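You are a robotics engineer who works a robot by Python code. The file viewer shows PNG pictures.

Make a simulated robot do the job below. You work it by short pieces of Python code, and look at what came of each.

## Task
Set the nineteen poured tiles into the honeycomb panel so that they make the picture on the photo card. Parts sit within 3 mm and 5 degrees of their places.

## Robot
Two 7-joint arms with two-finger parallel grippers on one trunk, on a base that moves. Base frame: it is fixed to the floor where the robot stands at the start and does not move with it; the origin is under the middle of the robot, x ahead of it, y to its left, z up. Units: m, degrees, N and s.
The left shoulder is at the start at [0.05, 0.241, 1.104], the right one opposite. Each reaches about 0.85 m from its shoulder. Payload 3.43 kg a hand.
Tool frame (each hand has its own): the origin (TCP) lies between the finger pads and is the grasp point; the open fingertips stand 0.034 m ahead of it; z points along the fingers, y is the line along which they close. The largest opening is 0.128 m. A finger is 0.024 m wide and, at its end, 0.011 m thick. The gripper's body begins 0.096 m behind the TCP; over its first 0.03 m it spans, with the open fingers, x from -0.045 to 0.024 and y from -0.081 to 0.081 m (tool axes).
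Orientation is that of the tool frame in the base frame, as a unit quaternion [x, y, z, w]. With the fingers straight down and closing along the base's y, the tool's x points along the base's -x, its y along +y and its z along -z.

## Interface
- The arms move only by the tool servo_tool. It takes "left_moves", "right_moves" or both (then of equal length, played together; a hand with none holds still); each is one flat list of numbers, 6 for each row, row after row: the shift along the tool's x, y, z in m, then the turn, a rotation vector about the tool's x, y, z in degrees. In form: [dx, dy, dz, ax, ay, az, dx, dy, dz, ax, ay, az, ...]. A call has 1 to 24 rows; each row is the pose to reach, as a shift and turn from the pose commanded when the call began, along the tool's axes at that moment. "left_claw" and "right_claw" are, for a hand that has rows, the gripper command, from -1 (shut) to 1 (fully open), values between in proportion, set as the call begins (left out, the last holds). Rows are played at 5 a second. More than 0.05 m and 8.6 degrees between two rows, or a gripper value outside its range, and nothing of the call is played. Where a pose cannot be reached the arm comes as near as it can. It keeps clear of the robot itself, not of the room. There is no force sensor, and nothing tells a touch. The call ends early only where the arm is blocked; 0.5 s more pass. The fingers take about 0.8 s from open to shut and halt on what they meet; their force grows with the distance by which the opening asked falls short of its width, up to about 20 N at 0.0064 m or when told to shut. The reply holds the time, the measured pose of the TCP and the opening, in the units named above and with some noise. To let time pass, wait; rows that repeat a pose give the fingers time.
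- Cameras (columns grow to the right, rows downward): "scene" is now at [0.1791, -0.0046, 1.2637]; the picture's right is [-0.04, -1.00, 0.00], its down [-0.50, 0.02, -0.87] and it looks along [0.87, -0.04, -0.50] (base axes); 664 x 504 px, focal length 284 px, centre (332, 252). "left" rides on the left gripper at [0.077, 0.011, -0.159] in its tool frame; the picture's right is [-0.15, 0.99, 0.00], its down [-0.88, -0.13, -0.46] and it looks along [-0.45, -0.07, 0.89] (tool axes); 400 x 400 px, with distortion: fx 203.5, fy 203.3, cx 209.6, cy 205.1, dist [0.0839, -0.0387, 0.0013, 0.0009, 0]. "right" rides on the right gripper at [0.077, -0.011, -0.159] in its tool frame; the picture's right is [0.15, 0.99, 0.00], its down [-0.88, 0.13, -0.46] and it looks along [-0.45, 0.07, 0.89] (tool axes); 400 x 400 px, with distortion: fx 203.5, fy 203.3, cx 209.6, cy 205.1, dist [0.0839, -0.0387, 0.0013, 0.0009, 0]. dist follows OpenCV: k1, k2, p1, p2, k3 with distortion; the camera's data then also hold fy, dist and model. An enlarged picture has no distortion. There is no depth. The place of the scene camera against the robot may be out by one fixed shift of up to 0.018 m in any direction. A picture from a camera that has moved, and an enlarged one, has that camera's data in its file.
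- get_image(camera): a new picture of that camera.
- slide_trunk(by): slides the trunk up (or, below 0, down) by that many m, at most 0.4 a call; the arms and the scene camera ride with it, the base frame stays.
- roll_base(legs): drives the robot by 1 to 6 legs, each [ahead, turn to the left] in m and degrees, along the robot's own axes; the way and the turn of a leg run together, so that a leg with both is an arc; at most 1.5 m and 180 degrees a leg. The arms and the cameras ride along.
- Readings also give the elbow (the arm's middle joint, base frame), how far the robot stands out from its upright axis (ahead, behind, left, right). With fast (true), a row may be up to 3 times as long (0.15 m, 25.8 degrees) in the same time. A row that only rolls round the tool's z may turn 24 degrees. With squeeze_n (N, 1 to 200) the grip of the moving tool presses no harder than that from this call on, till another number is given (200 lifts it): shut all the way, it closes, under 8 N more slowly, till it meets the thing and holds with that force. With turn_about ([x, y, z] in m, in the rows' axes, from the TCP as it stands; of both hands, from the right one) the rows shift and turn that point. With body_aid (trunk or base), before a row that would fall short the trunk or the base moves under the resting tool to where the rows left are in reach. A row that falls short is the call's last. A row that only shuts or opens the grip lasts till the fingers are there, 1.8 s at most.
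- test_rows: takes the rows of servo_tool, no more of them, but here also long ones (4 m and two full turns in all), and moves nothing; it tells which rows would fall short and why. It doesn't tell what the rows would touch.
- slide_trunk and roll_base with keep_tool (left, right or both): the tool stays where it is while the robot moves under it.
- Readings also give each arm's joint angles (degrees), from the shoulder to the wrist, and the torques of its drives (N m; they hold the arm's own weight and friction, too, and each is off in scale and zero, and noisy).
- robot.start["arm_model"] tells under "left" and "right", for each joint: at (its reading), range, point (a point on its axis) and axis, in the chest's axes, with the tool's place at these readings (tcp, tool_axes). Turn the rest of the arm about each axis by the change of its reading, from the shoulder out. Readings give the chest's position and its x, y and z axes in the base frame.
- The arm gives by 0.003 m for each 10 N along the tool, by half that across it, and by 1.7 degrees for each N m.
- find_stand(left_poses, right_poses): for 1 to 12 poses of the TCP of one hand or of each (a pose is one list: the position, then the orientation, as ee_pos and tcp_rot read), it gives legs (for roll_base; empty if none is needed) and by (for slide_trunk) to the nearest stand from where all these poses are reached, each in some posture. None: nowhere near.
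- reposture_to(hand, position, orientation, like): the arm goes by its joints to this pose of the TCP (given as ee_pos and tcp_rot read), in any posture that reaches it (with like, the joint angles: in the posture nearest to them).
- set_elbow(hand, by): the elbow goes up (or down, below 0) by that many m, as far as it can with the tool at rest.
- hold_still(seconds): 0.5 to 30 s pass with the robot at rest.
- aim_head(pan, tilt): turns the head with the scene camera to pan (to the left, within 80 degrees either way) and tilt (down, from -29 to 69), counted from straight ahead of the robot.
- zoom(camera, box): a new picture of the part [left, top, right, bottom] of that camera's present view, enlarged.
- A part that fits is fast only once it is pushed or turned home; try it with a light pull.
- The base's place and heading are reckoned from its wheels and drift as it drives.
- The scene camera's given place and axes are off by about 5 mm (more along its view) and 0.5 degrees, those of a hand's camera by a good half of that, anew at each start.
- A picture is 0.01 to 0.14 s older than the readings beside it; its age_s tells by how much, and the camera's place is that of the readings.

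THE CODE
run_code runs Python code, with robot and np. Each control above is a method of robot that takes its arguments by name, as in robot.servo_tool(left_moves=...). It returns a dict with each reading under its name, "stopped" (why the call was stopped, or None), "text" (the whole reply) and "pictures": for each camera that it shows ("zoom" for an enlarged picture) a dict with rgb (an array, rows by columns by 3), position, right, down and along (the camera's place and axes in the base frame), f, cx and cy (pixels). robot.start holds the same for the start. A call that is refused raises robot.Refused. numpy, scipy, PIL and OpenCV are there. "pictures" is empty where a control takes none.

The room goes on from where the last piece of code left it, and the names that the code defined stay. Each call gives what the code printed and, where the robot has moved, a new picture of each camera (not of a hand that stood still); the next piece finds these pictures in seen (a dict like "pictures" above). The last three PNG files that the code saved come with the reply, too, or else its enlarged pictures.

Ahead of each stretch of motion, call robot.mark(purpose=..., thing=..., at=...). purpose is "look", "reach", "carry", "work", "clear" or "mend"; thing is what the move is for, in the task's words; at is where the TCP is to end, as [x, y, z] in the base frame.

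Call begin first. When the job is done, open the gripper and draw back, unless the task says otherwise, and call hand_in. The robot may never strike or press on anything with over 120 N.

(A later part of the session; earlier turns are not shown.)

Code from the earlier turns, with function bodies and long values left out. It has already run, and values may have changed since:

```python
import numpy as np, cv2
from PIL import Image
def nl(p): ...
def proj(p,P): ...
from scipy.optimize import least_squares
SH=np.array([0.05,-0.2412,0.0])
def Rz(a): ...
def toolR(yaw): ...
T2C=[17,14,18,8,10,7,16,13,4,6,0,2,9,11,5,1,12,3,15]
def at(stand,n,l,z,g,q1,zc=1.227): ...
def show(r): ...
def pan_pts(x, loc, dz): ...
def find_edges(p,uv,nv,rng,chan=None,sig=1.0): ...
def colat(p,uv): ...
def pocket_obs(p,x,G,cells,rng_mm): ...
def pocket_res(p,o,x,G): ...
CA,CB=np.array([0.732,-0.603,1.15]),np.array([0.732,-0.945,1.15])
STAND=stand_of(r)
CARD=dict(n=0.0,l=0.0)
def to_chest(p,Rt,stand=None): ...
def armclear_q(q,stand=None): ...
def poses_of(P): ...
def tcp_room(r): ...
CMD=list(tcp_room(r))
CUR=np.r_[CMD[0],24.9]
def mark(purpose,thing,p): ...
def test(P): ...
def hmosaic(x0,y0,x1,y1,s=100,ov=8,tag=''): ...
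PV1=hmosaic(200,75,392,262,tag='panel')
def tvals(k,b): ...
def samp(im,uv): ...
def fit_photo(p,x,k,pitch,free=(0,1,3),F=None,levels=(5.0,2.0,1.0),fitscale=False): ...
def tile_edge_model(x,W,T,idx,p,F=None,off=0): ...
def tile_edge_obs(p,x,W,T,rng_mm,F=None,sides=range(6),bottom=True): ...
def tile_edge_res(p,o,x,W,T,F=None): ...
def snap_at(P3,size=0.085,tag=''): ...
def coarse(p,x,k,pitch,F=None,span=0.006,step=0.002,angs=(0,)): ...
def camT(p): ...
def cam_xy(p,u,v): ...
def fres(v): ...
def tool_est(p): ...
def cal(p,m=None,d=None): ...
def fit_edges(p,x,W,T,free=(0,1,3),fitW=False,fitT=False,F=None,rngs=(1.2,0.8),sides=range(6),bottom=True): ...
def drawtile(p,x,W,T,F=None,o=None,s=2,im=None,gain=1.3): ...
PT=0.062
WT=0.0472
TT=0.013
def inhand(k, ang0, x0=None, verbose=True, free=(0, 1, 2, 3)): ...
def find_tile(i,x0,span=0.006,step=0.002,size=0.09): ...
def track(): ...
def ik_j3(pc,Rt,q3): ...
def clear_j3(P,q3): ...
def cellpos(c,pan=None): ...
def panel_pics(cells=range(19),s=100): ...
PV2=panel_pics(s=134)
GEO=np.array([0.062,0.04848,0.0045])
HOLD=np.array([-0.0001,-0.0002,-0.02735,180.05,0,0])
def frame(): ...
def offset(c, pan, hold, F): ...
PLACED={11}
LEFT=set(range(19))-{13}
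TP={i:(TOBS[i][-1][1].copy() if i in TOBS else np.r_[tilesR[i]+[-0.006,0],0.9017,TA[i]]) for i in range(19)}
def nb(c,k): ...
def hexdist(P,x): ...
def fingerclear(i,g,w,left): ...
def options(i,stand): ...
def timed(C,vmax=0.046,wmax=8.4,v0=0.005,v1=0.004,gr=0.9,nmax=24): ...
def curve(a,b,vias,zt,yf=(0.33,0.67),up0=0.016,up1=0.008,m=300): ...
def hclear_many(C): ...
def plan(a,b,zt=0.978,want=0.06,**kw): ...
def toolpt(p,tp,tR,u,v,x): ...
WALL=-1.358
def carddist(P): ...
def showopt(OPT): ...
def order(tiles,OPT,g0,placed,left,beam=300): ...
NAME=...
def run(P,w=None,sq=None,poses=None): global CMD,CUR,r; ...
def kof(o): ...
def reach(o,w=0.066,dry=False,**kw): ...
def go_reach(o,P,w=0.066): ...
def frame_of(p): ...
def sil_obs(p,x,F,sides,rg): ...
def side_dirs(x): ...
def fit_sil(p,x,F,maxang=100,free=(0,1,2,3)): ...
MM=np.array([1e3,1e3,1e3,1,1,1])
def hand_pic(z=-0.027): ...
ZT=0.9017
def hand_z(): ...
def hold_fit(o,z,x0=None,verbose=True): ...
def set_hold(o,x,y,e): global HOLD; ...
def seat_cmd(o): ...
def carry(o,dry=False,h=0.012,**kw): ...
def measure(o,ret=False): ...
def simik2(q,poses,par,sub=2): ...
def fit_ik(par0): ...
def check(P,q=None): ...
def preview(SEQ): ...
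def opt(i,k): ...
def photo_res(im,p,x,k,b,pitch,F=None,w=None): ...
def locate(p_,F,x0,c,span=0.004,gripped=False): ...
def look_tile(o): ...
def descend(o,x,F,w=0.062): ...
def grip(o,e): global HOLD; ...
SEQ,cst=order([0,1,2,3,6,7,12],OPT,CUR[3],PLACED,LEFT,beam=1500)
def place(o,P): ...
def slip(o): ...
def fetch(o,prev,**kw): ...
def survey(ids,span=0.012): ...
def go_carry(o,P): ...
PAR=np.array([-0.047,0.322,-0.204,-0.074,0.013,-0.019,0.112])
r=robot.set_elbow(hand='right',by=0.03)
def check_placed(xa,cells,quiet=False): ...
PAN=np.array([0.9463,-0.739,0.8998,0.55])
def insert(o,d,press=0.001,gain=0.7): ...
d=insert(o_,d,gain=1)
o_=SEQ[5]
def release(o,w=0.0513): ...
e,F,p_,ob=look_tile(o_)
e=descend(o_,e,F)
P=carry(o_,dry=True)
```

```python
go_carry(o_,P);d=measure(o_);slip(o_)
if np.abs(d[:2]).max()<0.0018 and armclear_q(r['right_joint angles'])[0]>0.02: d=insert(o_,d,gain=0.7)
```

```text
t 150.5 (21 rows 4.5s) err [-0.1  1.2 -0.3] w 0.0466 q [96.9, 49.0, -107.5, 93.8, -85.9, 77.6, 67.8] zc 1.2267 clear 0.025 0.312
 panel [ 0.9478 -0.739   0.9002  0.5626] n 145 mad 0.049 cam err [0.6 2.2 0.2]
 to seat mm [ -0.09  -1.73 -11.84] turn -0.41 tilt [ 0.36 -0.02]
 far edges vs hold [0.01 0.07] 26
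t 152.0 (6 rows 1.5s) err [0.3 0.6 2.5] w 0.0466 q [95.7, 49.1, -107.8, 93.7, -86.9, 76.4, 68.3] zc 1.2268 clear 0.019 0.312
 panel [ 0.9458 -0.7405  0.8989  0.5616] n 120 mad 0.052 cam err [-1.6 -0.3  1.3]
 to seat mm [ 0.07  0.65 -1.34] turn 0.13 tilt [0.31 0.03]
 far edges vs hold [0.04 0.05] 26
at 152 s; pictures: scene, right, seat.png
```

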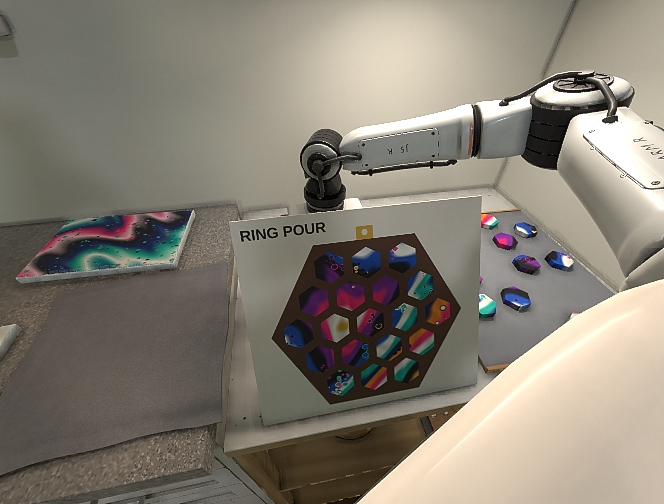

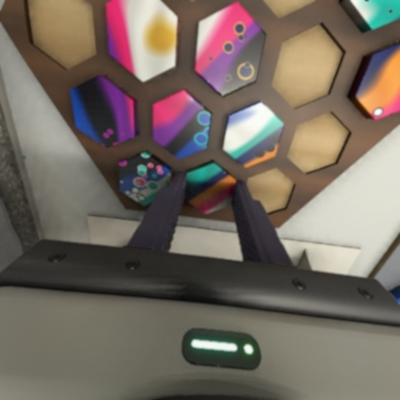

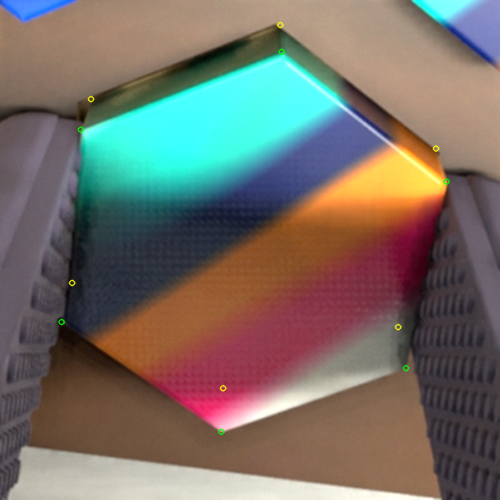

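```python
release(o_)
ROUT=0.1468   # centre to flat
ON=np.array([(np.cos(a),np.sin(a)) for a in np.radians(60*np.arange(6))]);OT=np.c_[-ON[:,1],ON[:,0]]
def outer_model(x,idx,Ro,off=0): return pan_pts(x,ON[idx[:,0].astype(int)]*(Ro+off)+OT[idx[:,0].astype(int)]*idx[:,1:2]*0.1695,np.zeros(len(idx)))
def outer_obs(p,x,Ro,rg):
    cp=np.array(p['position']);loc=(cp[:2]-x[:2])@Rz(np.radians(x[3]))[:2,:2]
    idx=np.array([(s,t) for s in range(6) if loc@ON[s]<Ro-0.002 for t in np.linspace(-.47,.47,48)])
    uv=proj(p,outer_model(x,idx,Ro));i2=idx.copy();i2[:,1]+=0.01;tv=proj(p,outer_model(x,i2,Ro))-uv;tv/=np.linalg.norm(tv,axis=1)[:,None]
    nv=np.c_[-tv[:,1],tv[:,0]];sc=((proj(p,outer_model(x,idx,Ro,0.001))-uv)*nv).sum(1);nv*=np.sign(sc)[:,None];sc=np.abs(sc)
    H,W=p['rgb'].shape[:2];ok=(uv[:,0]>10)&(uv[:,0]<W-10)&(uv[:,1]>10)&(uv[:,1]<H-10)
    if ok.sum()==0: return None
    t,st,good=find_edges(p,uv,nv,max(2,rg*np.median(sc[ok])),chan=-p['rgb'][...,2].astype(np.float32))
    e=uv+nv*t[:,None];ci=colat(p,e-nv*4);co=colat(p,e+nv*4)
    ok&=good&(st>2.5)&(ci[:,0]>ci[:,1]*1.08)&(ci[:,1]>ci[:,2]*1.03)&(ci[:,0]<ci[:,1]*1.7)&(co[:,2]>ci[:,2]*1.25)&(np.abs(co[:,0]-co[:,1])<0.12*co[:,1])
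    return dict(idx=idx[ok],e=e[ok],nv=nv[ok],sc=sc[ok]) if ok.any() else None
def outer_res(p,o,x,Ro): return ((proj(p,outer_model(x,o['idx'],Ro))-o['e'])*o['nv']).sum(1)/o['sc']
def fit_panel2(pics,x,cells,fitR=False,Ro=None,rngs=(4,2,1.2)):
    x=np.array(x,float);Ro=ROUT if Ro is None else Ro;z0=x[2]
    for rg in rngs:
        ob=[pocket_obs(p,x,GEO,cells,rg) if len(cells) else None for p in pics];oo=[outer_obs(p,x,Ro,rg) for p in pics]
        up=lambda v:(x+v[:4]*[1e-3,1e-3,1e-3,0.3],Ro+fitR*v[4]*1e-3)
        def fn(v):
            y,R_=up(v)
            return np.concatenate([pocket_res(p,o,y,GEO) for p,o in zip(pics,ob) if o is not None and len(o['idx'])]+[outer_res(p,o,y,R_) for p,o in zip(pics,oo) if o is not None]+[v*0.01,[(y[2]-z0)*150]])
        s=least_squares(fn,np.zeros(5),loss='cauchy',f_scale=rg/6);x,Ro=up(s.x)
    n1=sum(len(o['idx']) for o in ob if o is not None);n2=np.bincount(np.concatenate([o['idx'][:,0] for o in oo if o is not None]+[[]]).astype(int),minlength=6)
    return x,Ro,n1,n2,np.median(np.abs(s.fun))
for pics,x0 in ((PV2,np.array([0.9471,-0.7405,0.899,0.69])),([cal(p) for p in PV1],np.array([0.9488,-0.74,0.899,0.6]))):
    print(fit_panel2(pics,x0,range(19),fitR=True))
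def full_pics(s=134):
    return [cal(p) for p in hmosaic(0,0,400,268,s=s,ov=0)]
pics=full_pics();xa,Ro,n1,n2,m=fit_panel2(pics,PAN,[k for k in range(19) if k not in PLACED],fitR=True);print(xa,Ro,n1,n2,m)
_=check_placed(xa,[17,16,13,14,12,9,8])
```

```text
t 152.8 (1 rows 0.8s) err [0.1 1.3 0.8] w 0.0513 q [95.6, 49.2, -107.9, 93.9, -87.1, 76.2, 68.4] zc 1.2267 clear 0.018 0.312
 far edges vs hold [ 0.88 -0.32] 26
(array([ 0.9471, -0.7405,  0.899 ,  0.69  ]), np.float64(0.14692674470194644), 589, array([ 0,  0, 13,  0, 27, 59]), np.float64(0.039943270380795745))
(array([ 0.9476, -0.7419,  0.8992,  0.7277]), np.float64(0.1468932693190787), 553, array([24, 49, 51,  0,  0, 48]), np.float64(0.07023307513416928))
[ 0.9463 -0.7394  0.8991  0.5731] 0.14705282580169413 96 [ 0  0 47 24 38  0] 0.044003667176953705
 cell 17 photo [-1.3   0.33  0.   -0.72] q 0.997 edges [-0.9  -0.68  0.    0.21] 78 mad 0.07
 cell 16 photo [-0.43  1.48  0.   -0.06] q 0.982 edges [-1.09  0.75  0.   -0.06] 40 mad 0.03
 cell 13 photo [-0.44  0.41  0.    0.18] q 0.999 edges [-0.53  0.46  0.    0.27] 64 mad 0.08
 cell 14 photo [ 0.41  0.29  0.   -0.11] q 1.000 edges [0.04 0.8  0.   0.39] 48 mad 0.05
 cell 12 photo [-0.76  1.75  0.    0.02] q 0.999 edges [-0.65  1.6   0.    0.02] 76 mad 0.10
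 cell 9 photo [ 0.43  0.66  0.   -0.04] q 0.997 edges [ 0.62  0.66  0.   -0.34] 64 mad 0.07
 cell 8 photo [0.71 1.13 0.   0.19] q 1.000 edges [0.6  0.92 0.   0.13] 57 mad 0.07
at 153 s; pictures: scene, right, 704_zoom.png, 706_zoom.png, 708_zoom.png
```

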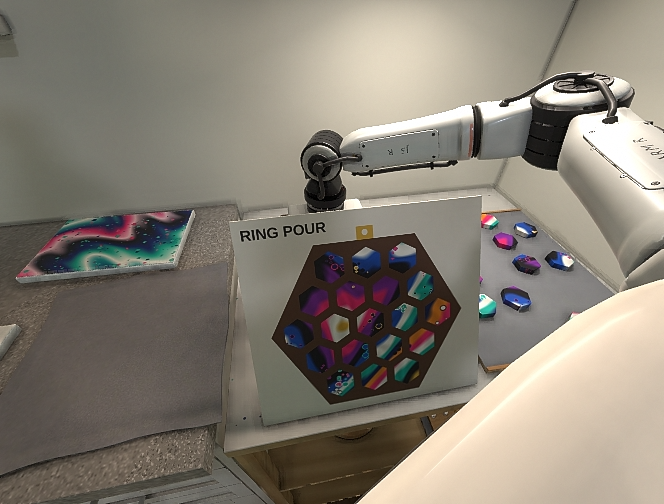

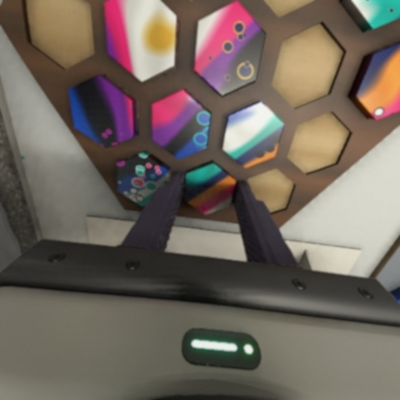

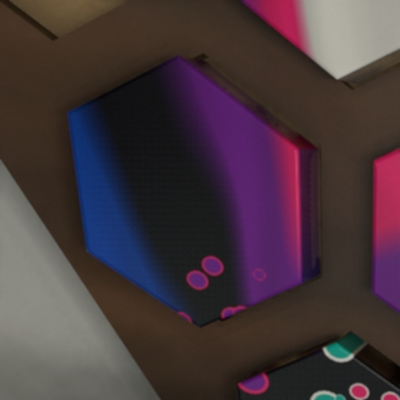

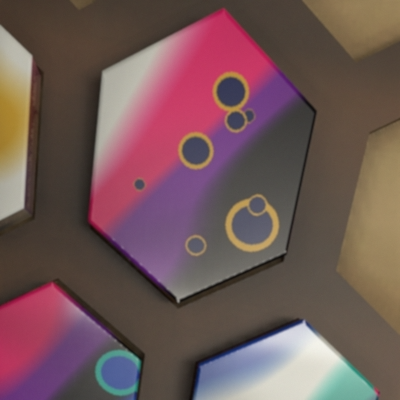

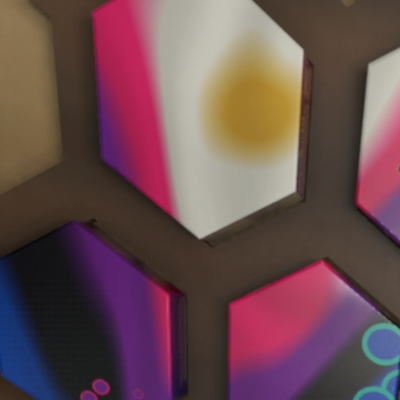

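```python
ROUT=0.14692;MEAS=[]
def measure(o,ret=False):
    c=T2C[o['i']];free=[k for k in range(19) if k not in PLACED]
    pics=full_pics();F=frame_of(pics[0])
    xa,_,n1,n2,m=fit_panel2(pics,PAN,free)
    print(' panel',xa.round(4),'n',n1,n2,'mad %.3f'%m,'cam err',((F[0]-CMD[0])*1e3).round(1))
    MEAS.append((xa,pics,set(PLACED)))
    d=offset(c,xa,HOLD,F)
    return (d,xa,F,pics) if ret else d
MEAS.append((xa,pics,set(PLACED)))
prev=o_;o_=SEQ[6];P=fetch(o_,prev)
print(np.c_[P,hclear_many(P),[armclear_q(q)[0] for q in simik2(r['right_joint angles'],poses_of(P),PAR)]].round(3))
```

```text
rows 18 hand min 0.058 arm-card min 0.021 end 0.218 elbow-wall 0.093 jm [ 62.  12.  39.  28.  63.  17. 103.] q end [ 108.  135. -102.  114. -101.   95.   57.] every row is in reach
t 156.9 (18 rows 4.1s) err [-0.3 -0.3  0.5] w 0.0517 q [101.2, 135.3, -100.6, 113.7, -98.4, 90.9, 57.5] zc 1.2267 clear 0.222 0.127
  photo [  -1.53   -1.5   -46.33 -180.1 ] q 0.999 edges [  -1.19   -1.75  -46.33 -180.02] n 98 mad 0.05 
t 158.1 (5 rows 1.2s) err [0.1 0.8 0.2] w 0.0625 q [101.3, 134.8, -104.2, 112.8, -99.7, 87.6, 57.6] zc 1.2267 clear 0.219 0.127
  photo [  -0.49    0.03  -26.65 -179.88] q 0.999 edges [  -0.53    0.14  -26.65 -179.84] n 100 mad 0.07 
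t 159.6 (1 rows 1.5s) err [0.1 0.8 0. ] w 0.0465 q [101.3, 134.8, -104.2, 112.9, -99.7, 87.5, 57.6] zc 1.2267 clear 0.219 0.127
  photo [  -1.22    0.59  -26.65 -180.46] q 0.999 edges [  -0.46   -0.05  -26.65 -179.94] n 78 mad 0.06 DISAGREE
 HOLD [  -0.53   -0.05  -26.65 -179.9 ]
rows 17 hand min 0.059 arm-card min 0.017 end 0.017 elbow-wall 0.092 jm [ 66.  13.  41.  29.  64.  19. 109.] q end [  96.   59. -106.   98.  -88.   79.   63.] every row is in reach
[[   0.644   -1.19     0.933 -233.334    0.082    0.216]
 [   0.644   -1.19     0.943 -233.334    0.082    0.217]
 [   0.647   -1.186    0.959 -232.682    0.086    0.214]
 [   0.667   -1.165    0.976 -229.199    0.111    0.192]
 [   0.697   -1.133    0.982 -223.897    0.124    0.157]
 [   0.728   -1.1      0.982 -218.548    0.092    0.124]
 [   0.758   -1.068    0.982 -213.275    0.071    0.097]
 [   0.788   -1.035    0.982 -208.142    0.063    0.08 ]
 [   0.816   -1.       0.982 -203.185    0.061    0.07 ]
 [   0.831   -0.958    0.982 -197.884    0.06     0.055]
 [   0.837   -0.914    0.982 -192.597    0.063    0.043]
 [   0.838   -0.87     0.982 -187.396    0.066    0.037]
 [   0.839   -0.83     0.977 -182.736    0.068    0.034]
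 [   0.84    -0.809    0.968 -180.248    0.065    0.029]
 [   0.84    -0.803    0.958 -179.552    0.061    0.023]
 [   0.84    -0.803    0.951 -179.55     0.059    0.019]
 [   0.84    -0.803    0.947 -179.55     0.059    0.017]]
at 160 s; pictures: scene, right, hold.png
```

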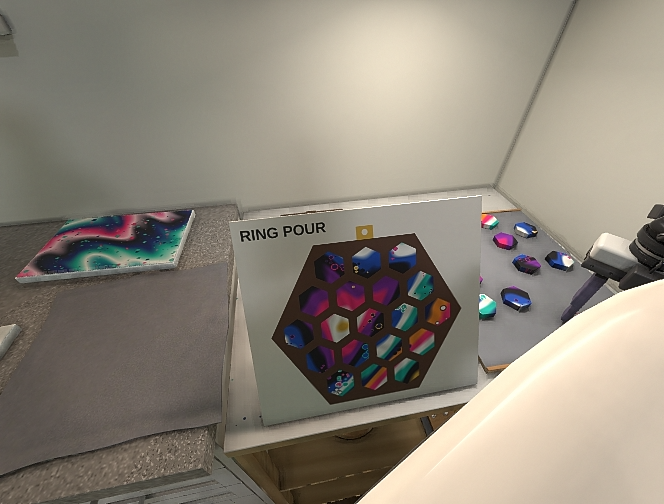

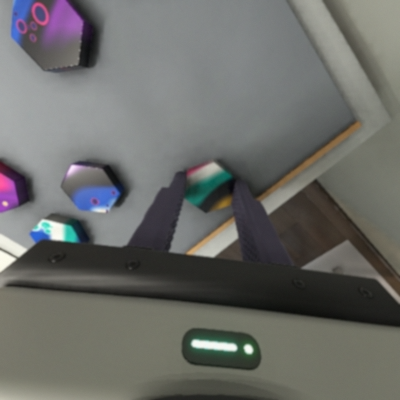

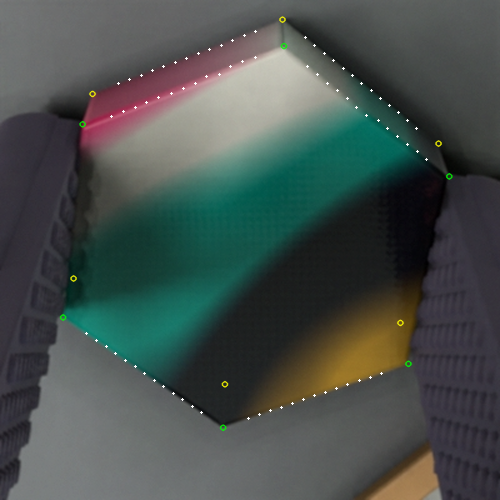

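```python
P=carry(o_,dry=True,h=0.02,up1=0.006)
go_carry(o_,P)
r=robot.set_elbow(hand='right',by=0.035);show(r);print(armclear_q(r['right_joint angles']))
d=measure(o_);slip(o_)
```

```text
rows 17 hand min 0.060 arm-card min 0.022 end 0.022 elbow-wall 0.092 jm [ 66.  13.  41.  29.  64.  19. 108.] q end [  97.   59. -106.   98.  -88.   80.   63.] every row is in reach
t 163.3 (17 rows 3.7s) err [ 1.5  1.  -0.2] w 0.0465 q [96.3, 60.0, -104.6, 98.8, -88.0, 80.4, 63.0] zc 1.2262 clear 0.021 0.259
t 164.2 stopped None stand [ 0.276 -0.7   24.8  ] chest z 1.2268
 R tcp [ 0.8416 -0.8018  0.9551] rot [-179.8   -0.2   -0.2] w 0.0465
 q [106.5, 57.9, -118.6, 98.8, -83.1, 74.4, 62.5] elbow [ 0.6924 -1.0537  1.2718]
(np.float64(0.034272274242723395), np.float64(0.2659144203679336))
 panel [ 0.9465 -0.7394  0.8982  0.4548] n 61 [ 0  0 30 33 37 16] mad 0.035 cam err [-0.3  0.7 -1.2]
 to seat mm [ -0.64  -0.49 -20.34] turn 0.18 tilt [ 0.24 -0.14]
 far edges vs hold [-0.01 -0.09] 23
at 164 s; pictures: scene, right, 735_zoom.png, 736_zoom.png, 739_zoom.png
```

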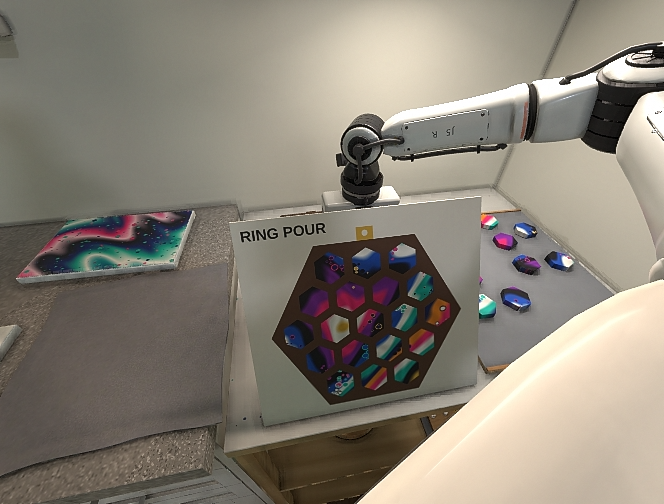

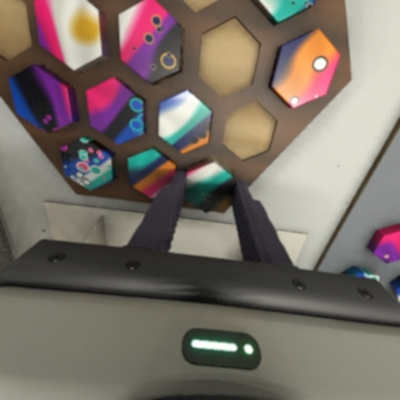

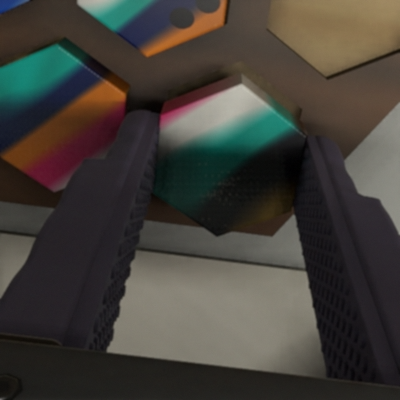

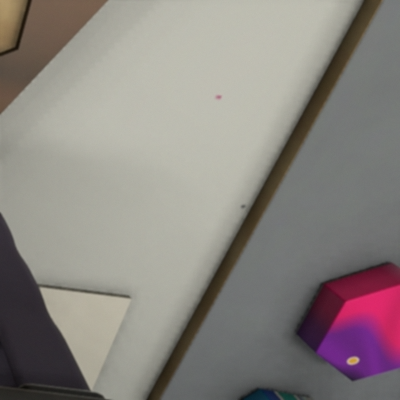

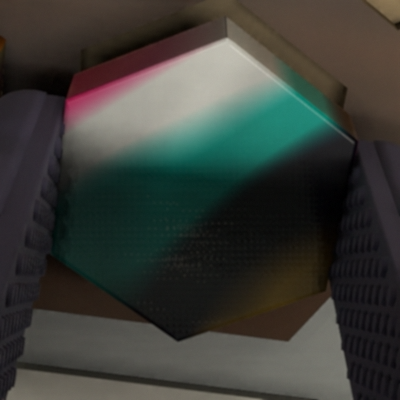

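```python
d=insert(o_,d,gain=0.7,press=0.0005)
```

```text
t 165.9 (7 rows 1.7s) err [-1.   1.4  2.5] w 0.0465 q [104.0, 57.6, -119.0, 98.6, -84.7, 72.1, 62.5] zc 1.2268 clear 0.022 0.268
 panel [ 0.9464 -0.739   0.9003  0.5137] n 50 [ 0  0 23 38 37 14] mad 0.028 cam err [-1.3  1.   2.3]
 to seat mm [ 0.71 -0.13 -0.99] turn -0.31 tilt [ 0.13 -0.08]
 far edges vs hold [ 0.07 -0.07] 26
at 166 s; pictures: scene, right, seat.png
```

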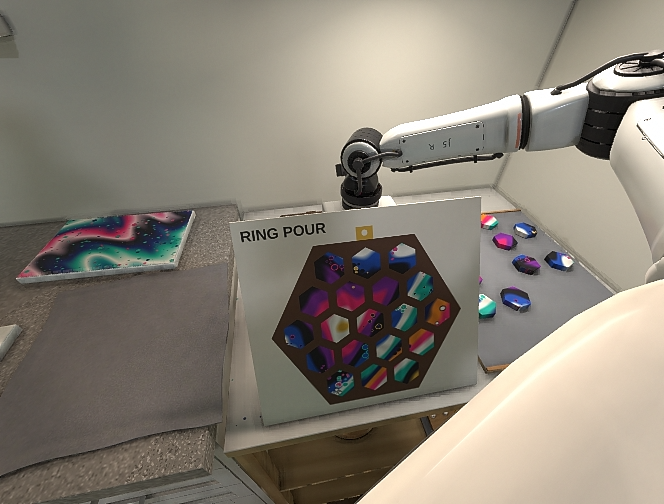

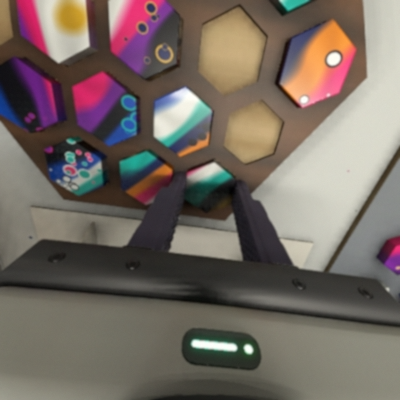

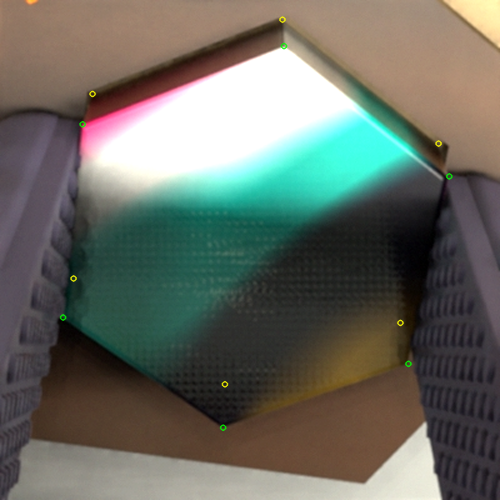

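```python
release(o_)
REM=sorted(LEFT);print(REM,[T2C[i] for i in REM])
def evalstand(stand,verbose=True):
    sh=np.array(stand[:2])+(Rz(np.radians(stand[2]))@SH)[:2];s=''
    for i in REM:
        dp=np.linalg.norm(TP[i][:2]-sh);cp=cellpos(T2C[i]);dc=np.linalg.norm(cp[:2]-sh)
        a=None
        for q1 in (102,96,90,84): a=a or at(stand,*TP[i][:2],0.94,0,q1)
        qs=ik_j3(*to_chest(np.r_[cp[:2],0.936],toolR(180),stand),-128);qs=[] if qs is None else [q for q in qs if 60<q[0]<150]
        cl=armclear_q(qs[0],stand)[0] if qs else -0.009
        s+=' |%3d j%3s %3d c%2d'%(dp*1e3,'-' if a is None else '%d'%a[0][1],dc*1e3,cl*1e3)
    print('%.2f %2d'%(stand[1],stand[2]),s)
print('        ',''.join(' |   %2d > %2d      '%(i,T2C[i])[:18] for i in REM))
evalstand(STAND)
for lc in (-0.70,-0.74,-0.76,-0.78):
    for psi in (36,42,48,54): evalstand((0.276,lc,psi))
```

```text
t 166.6 (1 rows 0.7s) err [-1.   1.   1.7] w 0.0516 q [103.9, 57.5, -119.0, 98.7, -84.9, 72.0, 62.7] zc 1.2267 clear 0.021 0.268
 far edges vs hold [ 0.91 -0.11] 25
[4, 5, 8, 10, 11, 14, 15, 17, 18] [10, 7, 4, 0, 2, 5, 1, 3, 15]
          |    4 > 10       |    5 >  7       |    8 >  4       |   10 >  0       |   11 >  2       |   14 >  5       |   15 >  1       |   17 >  3       |   18 > 15      
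-0.70 24  |323 j109 532 c52 |367 j115 593 c25 |395 j 98 607 c 3 |485 j102 668 c-9 |538 j100 639 c-9 |553 j 84 591 c31 |623 j  - 650 c-9 |592 j 58 629 c-9 |626 j  - 475 c44
-0.70 36  |307 j131 492 c52 |360 j135 547 c56 |376 j119 564 c47 |479 j121 624 c-9 |537 j117 599 c21 |543 j103 550 c50 |616 j  - 609 c-9 |573 j 84 584 c37 |612 j  - 436 c35
-0.70 42  |305 j142 474 c44 |362 j145 524 c57 |372 j129 543 c48 |481 j129 602 c16 |543 j125 581 c33 |542 j112 531 c46 |618 j  - 589 c30 |567 j 94 561 c45 |609 j  - 419 c22
-0.70 48  |308 j153 458 c29 |369 j154 502 c52 |372 j139 524 c44 |488 j137 583 c33 |552 j131 566 c35 |546 j120 514 c38 |623 j  - 571 c36 |566 j104 540 c46 |611 j  - 404 c 1
-0.70 54  |316 j162 446 c 1 |380 j162 482 c43 |377 j149 507 c34 |498 j144 566 c35 |564 j137 553 c28 |553 j127 500 c22 |632 j  - 556 c33 |568 j112 522 c41 |616 j  - 394 c-21
-0.74 36  |288 j126 499 c61 |334 j133 567 c50 |359 j115 576 c42 |452 j121 637 c-9 |507 j120 605 c11 |519 j104 558 c48 |591 j 91 618 c-9 |556 j 84 600 c21 |591 j 81 441 c47
-0.74 42  |283 j138 479 c58 |334 j143 542 c54 |352 j126 554 c47 |453 j130 615 c-9 |511 j128 586 c31 |517 j114 538 c47 |591 j100 597 c23 |549 j 95 576 c39 |587 j 92 422 c40
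-0.74 48  |283 j149 462 c46 |339 j153 520 c53 |350 j136 534 c45 |458 j138 594 c26 |519 j135 569 c36 |520 j122 520 c42 |595 j107 578 c35 |546 j105 555 c44 |587 j101 406 c26
-0.74 54  |288 j160 448 c26 |348 j162 498 c47 |352 j146 516 c39 |467 j146 576 c33 |531 j142 555 c32 |526 j130 504 c30 |603 j112 562 c35 |547 j113 535 c43 |591 j108 393 c 3
-0.76 36  |279 j123 504 c65 |322 j131 577 c44 |352 j112 583 c38 |440 j120 645 c-9 |493 j120 609 c-9 |508 j104 564 c47 |578 j 94 624 c-9 |549 j 84 609 c-9 |581 j 83 445 c52
-0.76 42  |273 j135 483 c63 |321 j142 553 c52 |344 j124 561 c45 |440 j130 622 c-9 |496 j129 589 c30 |506 j114 543 c47 |578 j103 602 c16 |541 j 95 585 c35 |577 j 94 425 c47
-0.76 48  |271 j147 465 c52 |325 j152 529 c52 |340 j135 540 c46 |444 j139 601 c18 |504 j137 571 c36 |507 j123 524 c44 |581 j111 583 c33 |537 j105 563 c43 |576 j103 408 c37
-0.76 54  |275 j158 450 c35 |333 j161 508 c49 |341 j145 522 c40 |452 j147 582 c31 |515 j143 557 c33 |512 j131 508 c34 |588 j117 566 c35 |537 j114 543 c43 |579 j111 394 c17
-0.78 36  |272 j120 509 c68 |311 j129 588 c36 |345 j110 591 c31 |428 j120 653 c-9 |479 j121 613 c-9 |498 j104 570 c45 |566 j 96 630 c-9 |542 j 83 618 c-9 |572 j 84 449 c57
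-0.78 42  |264 j132 488 c67 |309 j141 563 c48 |336 j121 568 c43 |427 j130 630 c-9 |481 j130 593 c27 |494 j114 548 c47 |565 j105 608 c-4 |534 j 94 594 c28 |567 j 95 429 c54
-0.78 48  |261 j144 469 c56 |311 j151 540 c52 |331 j132 547 c45 |430 j139 608 c-1 |488 j138 575 c36 |495 j123 529 c45 |568 j113 588 c30 |529 j104 572 c41 |565 j104 411 c46
-0.78 54  |263 j156 453 c41 |318 j161 518 c49 |331 j143 528 c42 |438 j147 589 c28 |499 j145 559 c34 |500 j131 512 c37 |574 j120 571 c34 |528 j113 551 c42 |568 j112 395 c30
at 167 s; pictures: scene, right, 755_zoom.png
```

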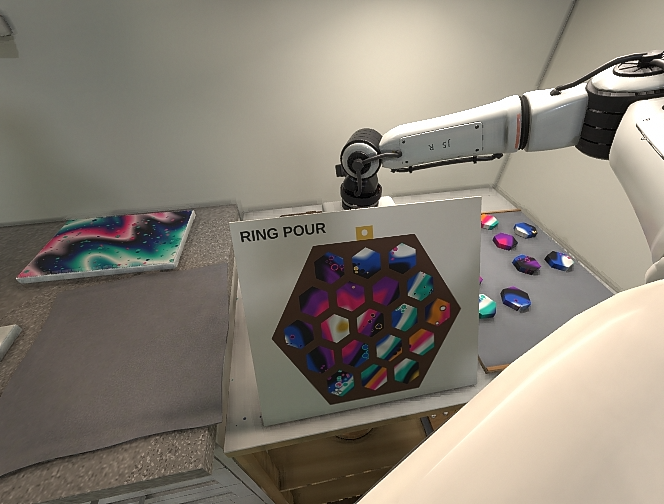

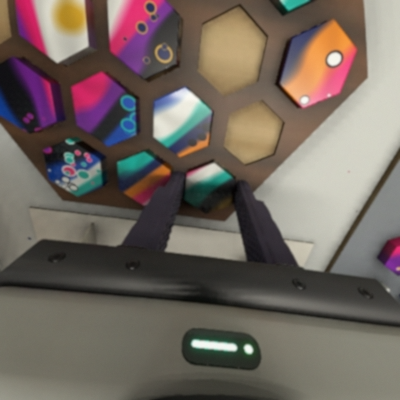

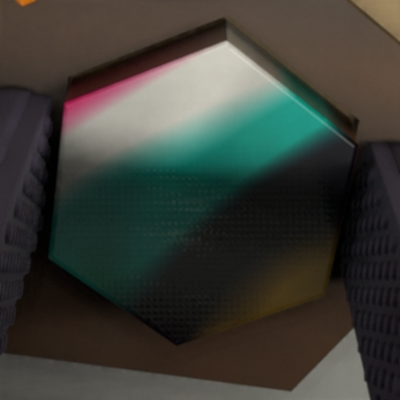

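```python
ST2=(STAND[0],STAND[1],39.0)
OPT={i:options(i,ST2) for i in (4,5,8,14,17)};showopt(OPT)
SEQ,cst=order([4,5,8,14,17],OPT,CUR[3],PLACED,LEFT,beam=1500)
```

```text
4>10  | -33    0 j-117 -132 c24 99 f16 |  26 -299 j-177  167 c17 99 f 7 |-273 -239 j 122  107 c36 99 f 3 |-213 -179 j  62   47 c24 99 f16 |-153 -119 j   2  -12 c17 99 f 7 | -93  -59 j -57  -72 c 0 99 f 3
 5> 7  |-322    0 j 155 -124 c96 99 f11 |-262 -299 j  95  175 c99 99 f24 |-202 -239 j  35  115 c94 99 f10 |-142 -179 j -24   55 c95 99 f11 | -82 -119 j -84   -4 c61 99 f24 | -22  -59 j-144  -64 c94 99 f10
 8> 4  |-178    0 j  24 -139 c54 99 f33 |-118 -299 j -35  160 c52 99 f 4 | -58 -239 j -95  100 c13 99 f10 |   1 -179 j-155   40 c54 99 f33 |-298 -119 j 144  -19 c52 99 f 4 |-238  -59 j  84  -79 c64 99 f10
14> 5  |  -7    0 j-179 -141 c94 99 f17 |-307 -299 j 120  158 c63 99 f13 |-247 -239 j  60   98 c64 99 f10 |-187 -179 j   0   38 c94 99 f17 |-127 -119 j -59  -21 c99 99 f13 | -67  -59 j-119  -81 c99 99 f10
17> 3  |-239    0 j  56 -141 c99 99 f28 |-179 -299 j  -3  158 c99 99 f14 |-119 -239 j -63   98 c99 99 f30 | -59 -179 j-123   38 c99 99 f28 |-359 -119 j 176  -21 c99 99 f14 |-299  -59 j 116  -81 c99 99 f30
8 4 k 0 g -179>1 j7 25>-139 clear 0.055 0.166 finger 0.034 nn 0
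14 5 k 5 g -68>-59 j7 -120>-81 clear 0.112 0.184 finger 0.010 nn 0
5 7 k 4 g -83>-119 j7 -85>-4 clear 0.061 0.146 finger 0.048 nn 0
17 3 k 2 g -120>-239 j7 -63>98 clear 0.187 0.183 finger 0.031 nn 1
4 10 k 2 g -273>-239 j7 122>108 clear 0.037 0.131 finger 0.050 nn 1
at 167 s; pictures: none, as the robot has not moved
```

```python
prev=o_;o_=SEQ[0];i=o_['i'];g=TP[i][3];g+=360*np.round((o_['ga']-g)/360)
P=plan(CUR,np.r_[TP[i][:2],0.972,g],zt=0.98,up1=0.002);check(P)
assert 'every row' in test(P)
mark('reach',NAME[i],np.r_[TP[i][:2],0.929]);run(P)
pre=frame();
r=robot.roll_base(legs=[[0,39.0-STAND[2]]],keep_tool='right');show(r)
print(r['text'])
```

```text
rows 12 hand min 0.053 arm-card min 0.025 end 0.083 elbow-wall 0.109 jm [ 55.  47.  28.  37.  70.  23. 110.] q end [ 114.  100. -114.  107.  -94.   91.   31.] every row is in reach
t 169.3 (12 rows 2.7s) err [-0.2 -1.1  0.1] w 0.0514 q [119.3, 101.2, -118.4, 107.6, -95.0, 92.1, 31.4] zc 1.2272 clear 0.083 0.130
t 172.3 stopped None stand [ 0.282 -0.699 39.   ] chest z 1.227
 R tcp [ 0.7875 -1.045   0.9722] rot [-178.7   -0.1   -0. ] w 0.0514
 q [115.8, 127.0, -103.6, 112.5, -101.3, 102.6, 23.7] elbow [ 0.5136 -1.1507  1.1506]
time: 172.3
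left_ee_pos: [0.5206, 0.1805, 1.2526]
left_tcp_rot: [-0.624, 0.781, -0.001, 0.0]
left_grip_width: 0.128
left_joint angles: [119.5, 33.9, -90.0, 66.7, -72.9, 114.3, -143.3]
left_joint torques: [12.93, -0.65, 4.39, -1.38, -0.11, -0.06, 0.16]
left_elbow: [0.3276, -0.0097, 1.3569]
right_ee_pos: [1.2657, -0.332, 0.9722]
right_tcp_rot: [0.941, 0.339, -0.001, 0.0]
right_grip_width: 0.0514
right_joint angles: [115.8, 127.0, -103.6, 112.5, -101.3, 102.6, 23.7]
right_joint torques: [-1.55, -4.31, 4.24, 2.22, -0.16, -0.05, -0.09]
right_elbow: [1.1162, -0.5847, 1.1506]
trunk travel left (down, up): [-0.398, 0.004]
robot x, y, heading: [0.6545, -0.3741, 77.3]
stands out: [0.56, 0.28, 0.458, 0.656]
chest position: [0.652, -0.3746, 1.227]
chest axes: [[0.2213, 0.9752, -0.0001], [-0.9752, 0.2213, 0.0001], [0.0001, 0.0001, 1.0]]
head pan, tilt: [-35.0, 42.1]
at 172 s; pictures: scene, right, left
```

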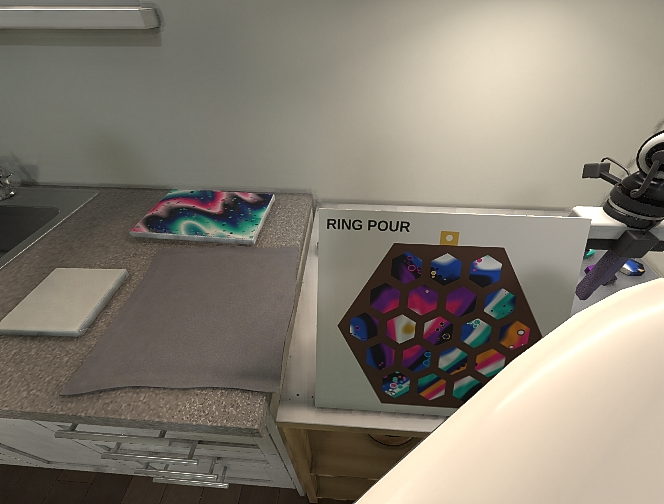

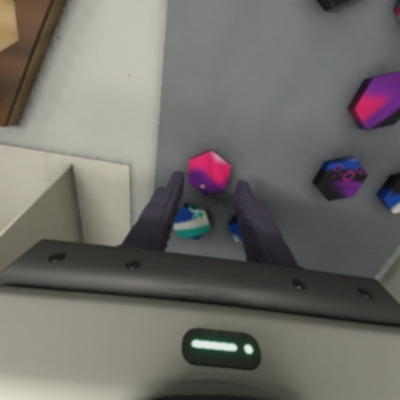

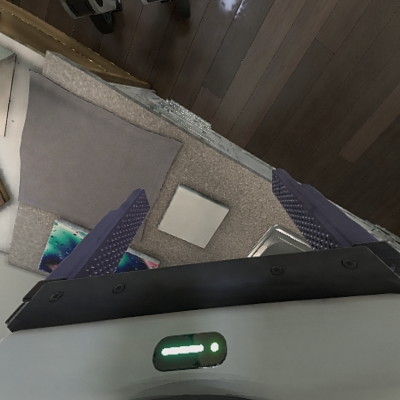

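```python
def resync(ids,span=0.015):
    global STAND,CMD,CUR,PAN,WALL
    c=nl(np.array(r['chest position']));STAND=(c[0],c[1],r['robot x, y, heading'][2]-38.3)
    F=frame();p1,R1=tcp_room(r);pm=(F[0]+p1)/2
    g=np.degrees(np.arctan2(F[1][1,0],F[1][0,0]));g+=360*np.round((CUR[3]-g)/360)
    print('stand',np.round(STAND,4),'tool now',pm.round(4),g.round(2),'old cmd',CUR.round(4))
    A=[];B=[]
    for i in ids:
        p_=cal(snap_at(TP[i][:3],size=0.11));x=coarse(p_,TP[i],T2C[i],PT,span=span,step=0.003);x,_,q=fit_photo(p_,x,T2C[i],PT,free=(0,1),levels=(5.0,2.0))
        e,_,_,ob,m=fit_edges(p_,x,WT,TT);print(i,((e-TP[i])*MM[:4]).round(2),'q %.3f n %d mad %.2f'%(q,len(ob['e']),m))
        if len(ob['e'])>40 and m<0.25: A.append(TP[i].copy());B.append(e)
    return np.array(A),np.array(B),np.r_[pm,g]
A,B,now=resync([8,10,14,4])
```

```text
stand [ 0.2795 -0.6981 39.    ] tool now [ 0.7871 -1.0449  0.9715] -178.63 old cmd [   0.7902   -1.0428    0.972  -178.5021]
8 [-2.46 -0.48  0.    1.04] q 0.999 n 97 mad 0.12
10 [-0.93 -0.24  0.    0.57] q 0.996 n 91 mad 0.13
14 [-1.67 -1.54  0.    0.09] q 0.997 n 65 mad 0.04
4 [-1.34  0.09  0.   -0.63] q 0.994 n 105 mad 0.10
at 172 s; pictures: 767_zoom.png, 769_zoom.png, 771_zoom.png
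```

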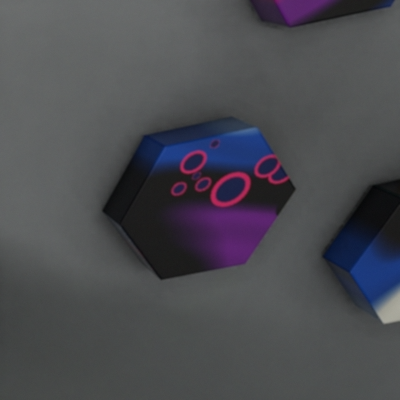

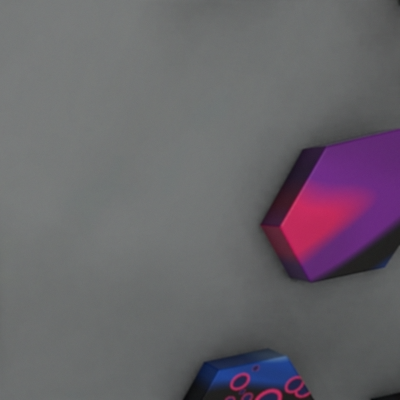

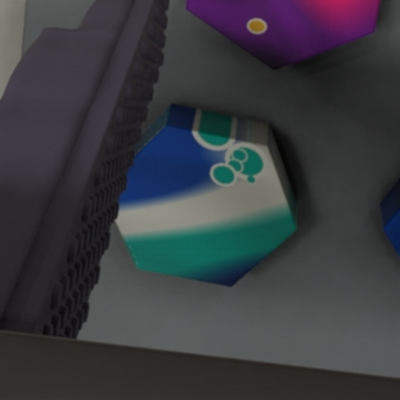

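```python
def shift_map(dn,dl,dyaw=0.0,about=(0.9,-1.1)):
    global PAN,WALL,CA,CB
    Rm=Rz(np.radians(dyaw))[:2,:2];f=lambda p:Rm@(np.array(p[:2])-about)+about+[dn,dl]
    for i in TP: TP[i][:2]=f(TP[i]);TP[i][3]+=dyaw
    PAN[:2]=f(PAN);PAN[3]+=dyaw
    c0=np.array([0.732+CARD['n'],-0.86+CARD['l']]);dc=f(c0)-c0;CARD['n']+=dc[0];CARD['l']+=dc[1];CA[:2]=f(CA);CB[:2]=f(CB)
    WALL+=f([0.85,WALL])[1]-WALL
shift_map(-0.0015,-0.0005)
CUR=now+[0.0008,-0.0003,0.0003,0];CMD=[CUR[:3].copy(),toolR(CUR[3])]
def descend(o,x,F,w=0.062):
    d=F[1]@np.array([x[0],x[1],x[2]+0.027]);da=(x[3]+60*o['k']+180)%360-180
    assert np.abs(d[:2]).max()<0.012 and abs(da)<6
    tg=CUR+np.r_[d,da];h=-d[2]
    hs=[x_ for x_ in (0.036,0.024,0.0152,0.0104,0.0057,0.002) if x_<h-0.002]+[0]
    P=np.array([tg+[0,0,x_,0] for x_ in hs]);P[0,[0,1,3]]=(CUR+0.6*(tg-CUR))[[0,1,3]]
    mark('reach',NAME[o['i']],tg);run(P,w=w if r['right_grip_width']<w-0.003 else None)
    p_,F=hand_pic();x,e,ob,dd=locate(p_,F,np.array([0,0,ZT-hand_z(),-60*o['k'],0,0]),T2C[o['i']],span=0.003)
    assert np.abs(e[:2]).max()<0.004 and -0.0292<e[2]<-0.0248
    return e
e,F,p_,ob=look_tile(o_)
e=descend(o_,e,F);grip(o_,e)
def detail(P): print(np.c_[P,hclear_many(P),[np.r_[armclear_q(q)[0],q[:3]] for q in simik2(r['right_joint angles'],poses_of(P),PAR)]].round(3))
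P=carry(o_,dry=True);detail(P)
```

```text
photo [ -1.14  -1.32 -69.6    0.91] q 0.999 edges [ -1.16  -1.47 -69.6    1.14] n 100 mad 0.08 
t 173.9 (7 rows 1.6s) err [-0.   0.8  1.3] w 0.0622 q [111.6, 126.9, -110.2, 111.4, -102.8, 92.4, 23.1] zc 1.2293 clear 0.067 0.166
  photo [ -0.26   0.16 -27.74  -0.29] q 0.999 edges [ -0.27  -0.04 -27.74  -0.04] n 104 mad 0.03 
t 175.4 (1 rows 1.5s) err [-0.   0.8  1.3] w 0.0465 q [111.5, 126.9, -110.3, 111.4, -102.8, 92.4, 23.1] zc 1.2293 clear 0.067 0.166
  photo [ -0.19   0.07 -27.74  -0.21] q 0.999 edges [ -0.26  -0.09 -27.74  -0.1 ] n 78 mad 0.06 
 HOLD [ -0.26  -0.09 -27.74   0.1 ]
rows 27 hand min 0.060 arm-card min 0.029 end 0.029 elbow-wall 0.144 jm [58. 20. 36. 32. 61. 16. 36.] q end [  95.   51. -109.   59.  -80.   79. -136.] every row is in reach
[[   0.789   -1.044    0.934 -177.497    0.065    0.069  111.627  127.277 -109.123]
 [   0.789   -1.044    0.944 -177.496    0.064    0.07   111.728  127.188 -107.435]
 [   0.794   -1.042    0.961 -175.683    0.06     0.075  111.939  125.771 -104.705]
 [   0.818   -1.035    0.976 -168.006    0.064    0.081  112.24   120.736 -103.534]
 [   0.843   -1.027    0.981 -159.714    0.076    0.084  112.284  115.654 -104.223]
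 [   0.868   -1.02     0.982 -151.422    0.091    0.085  112.108  110.665 -105.494]
 [   0.891   -1.011    0.982 -143.129    0.107    0.085  111.735  105.975 -106.832]
 [   0.909   -0.999    0.982 -134.837    0.119    0.084  111.215  101.803 -107.981]
 [   0.923   -0.986    0.982 -126.544    0.129    0.08   110.587   98.104 -108.91 ]
 [   0.934   -0.971    0.982 -118.252    0.137    0.077  109.905   94.832 -109.616]
 [   0.942   -0.954    0.982 -109.959    0.144    0.072  109.219   91.933 -110.12 ]
 [   0.947   -0.935    0.982 -101.667    0.149    0.067  108.564   89.34  -110.457]
 [   0.949   -0.915    0.982  -93.375    0.153    0.063  107.96    86.973 -110.664]
 [   0.95    -0.895    0.982  -85.082    0.154    0.059  107.352   84.542 -110.799]
 [   0.952   -0.875    0.982  -76.79     0.154    0.056  106.704   81.92  -110.878]
 [   0.955   -0.856    0.982  -68.497    0.156    0.055  106.017   79.139 -110.893]
 [   0.958   -0.837    0.982  -60.205    0.151    0.053  105.289   76.226 -110.84 ]
 [   0.962   -0.818    0.982  -51.913    0.145    0.052  104.517   73.2   -110.716]
 [   0.967   -0.8      0.982  -43.62     0.142    0.048  103.701   70.075 -110.521]
 [   0.973   -0.783    0.982  -35.328    0.142    0.044  102.838   66.858 -110.256]
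 [   0.979   -0.765    0.982  -27.035    0.144    0.043  101.913   63.549 -109.926]
 [   0.985   -0.748    0.981  -18.743    0.148    0.042  100.853   60.162 -109.554]
 [   0.991   -0.731    0.978  -10.45     0.155    0.04    99.562   56.675 -109.153]
 [   0.997   -0.714    0.97    -2.405    0.164    0.037   97.759   53.13  -108.773]
 [   1.      -0.708    0.959    0.436    0.167    0.032   96.152   51.708 -108.685]
 [   1.      -0.708    0.952    0.45     0.167    0.03    95.326   51.574 -108.714]
 [   1.      -0.708    0.948    0.45     0.167    0.029   94.87    51.499 -108.71 ]]
at 175 s; pictures: scene, right, hold.png
```

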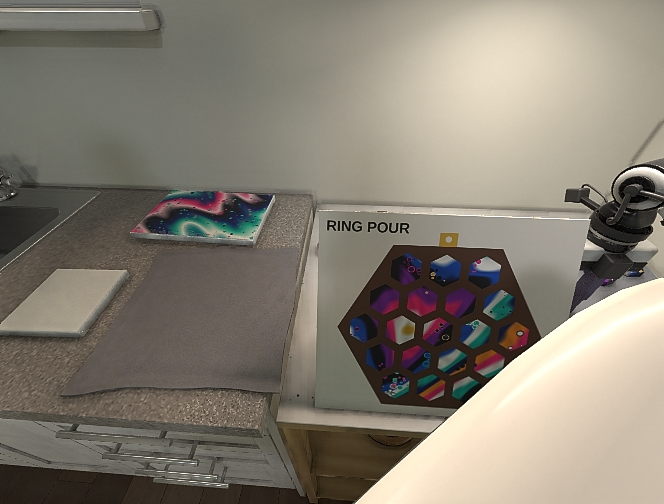

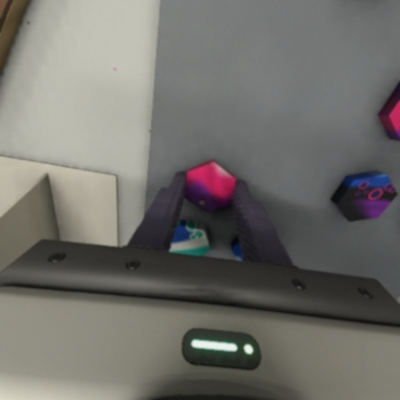

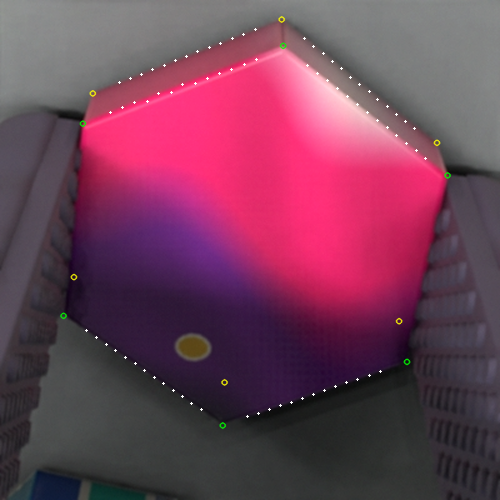

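```python
mark('carry',NAME[o_['i']],seat_cmd(o_))
assert 'every row' in test(P[:20])
run(P[:20])
d,xa,F,pics=measure(o_,ret=True)
check(P[20:])
```

```text
t 180.0 (20 rows 4.6s) err [ 0.3  1.3 -0.7] w 0.0465 q [103.2, 66.7, -111.2, 75.1, -82.4, 82.5, -99.0] zc 1.2294 clear 0.045 0.337
 panel [ 0.9468 -0.7406  0.8998  0.5755] n 186 [28 47 17 13 46 33] mad 0.038 cam err [-0.6  0.7 -0. ]
 to seat mm [ 28.21  72.75 -45.95] turn 35.46 tilt [ 0.01 -0.15]
rows 7 hand min 0.144 arm-card min 0.030 end 0.030 elbow-wall 0.331 jm [67. 74. 36. 57. 82. 32. 36.] q end [  95.   51. -109.   59.  -79.   79. -136.] every row is in reach
at 180 s; pictures: scene, right, 791_zoom.png, 792_zoom.png, 793_zoom.png
```

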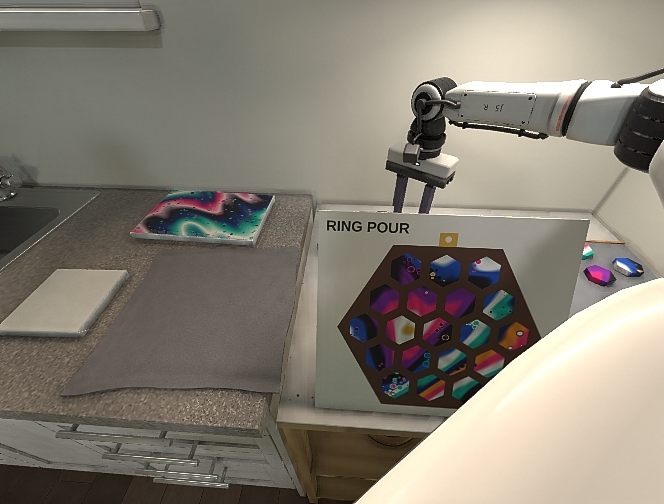

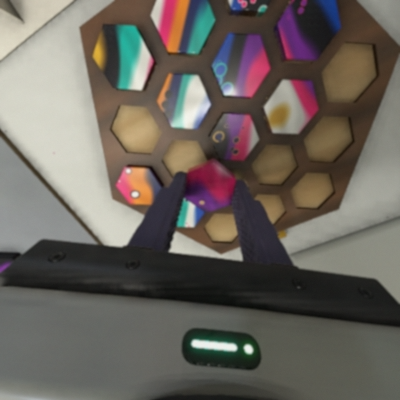

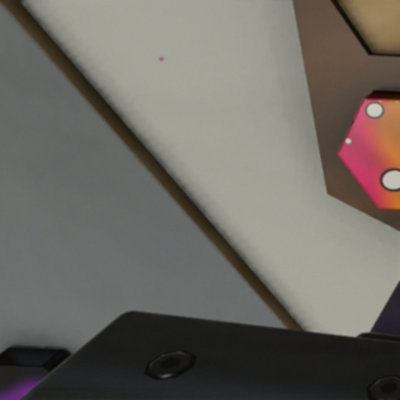

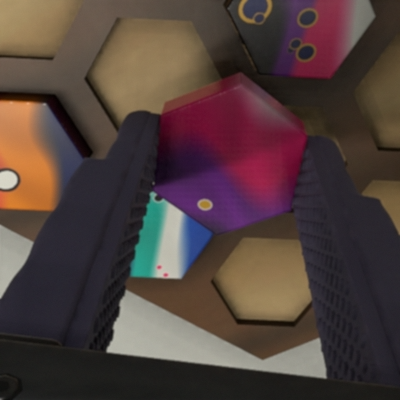

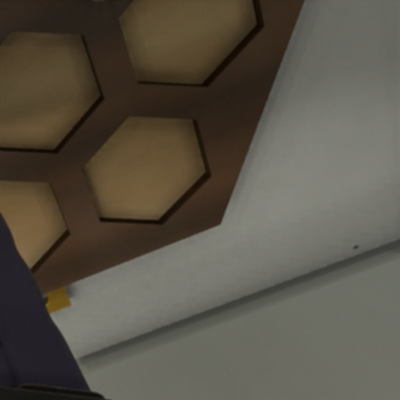

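```python
_=check_placed(xa,[18,14,13,8,12,11])
old=seat_cmd(o_);PAN=np.r_[(PAN[:2]+2*xa[:2])/3,0.8998,0.55];dd=seat_cmd(o_)-old
P2=P[20:]+np.outer(np.minimum(1,np.arange(1,8)/4),dd)
run(P2);d=measure(o_);slip(o_)
def ok_to_insert(d,lim=0.002): return np.abs(d[:2]).max()<lim and abs(d[3])<1.2 and armclear_q(r['right_joint angles'])[0]>0.021
if ok_to_insert(d): d=insert(o_,d,press=0.0005)
```

```text
cell 18 photo [-0.97  0.01  0.    0.28] q 1.000 edges [-1.05 -0.04  0.    0.32] 65 mad 0.06
 cell 14 photo [ 0.52  0.51  0.   -0.08] q 0.999 edges [0.12 1.01 0.   0.03] 34 mad 0.02
 cell 13 photo [-0.29  0.47  0.    0.12] q 0.998 edges [-0.34  0.51  0.    0.25] 51 mad 0.02
 cell 8 photo [0.8  1.06 0.   0.22] q 1.000 edges [0.79 0.88 0.   0.03] 78 mad 0.08
 cell 12 photo [-0.58  1.67  0.    0.04] q 0.998 edges [-0.4   1.51  0.    0.07] 49 mad 0.02
 cell 11 photo [-0.01 -1.13  0.    0.08] q 0.998 edges [-0.03 -1.38  0.    0.08] 63 mad 0.09
t 181.7 (7 rows 1.7s) err [-0.1 -1.3  1.3] w 0.0465 q [94.2, 51.1, -107.7, 57.9, -80.0, 79.2, -136.0] zc 1.2294 clear 0.027 0.420
 panel [ 0.9476 -0.7402  0.9002  0.3977] n 142 [26 32 32  0 17 46] mad 0.034 cam err [0.9 0.8 1.2]
 to seat mm [ -0.57  -0.29 -12.82] turn -0.10 tilt [0.01 0.1 ]
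 far edges vs hold [-0.01  0.08] 22
t 182.9 (5 rows 1.2s) err [-1.1  0.3  2.7] w 0.0465 q [92.7, 51.1, -107.7, 57.9, -80.2, 77.7, -135.9] zc 1.2295 clear 0.023 0.420
 panel [ 0.9465 -0.7406  0.9005  0.363 ] n 141 [ 0 32 31  0  4 42] mad 0.051 cam err [-0.6 -0.2  2.9]
 to seat mm [ 0.28  0.4  -0.84] turn -0.02 tilt [-0.09  0.08]
 far edges vs hold [0.05 0.  ] 23
at 183 s; pictures: scene, right, seat.png
```

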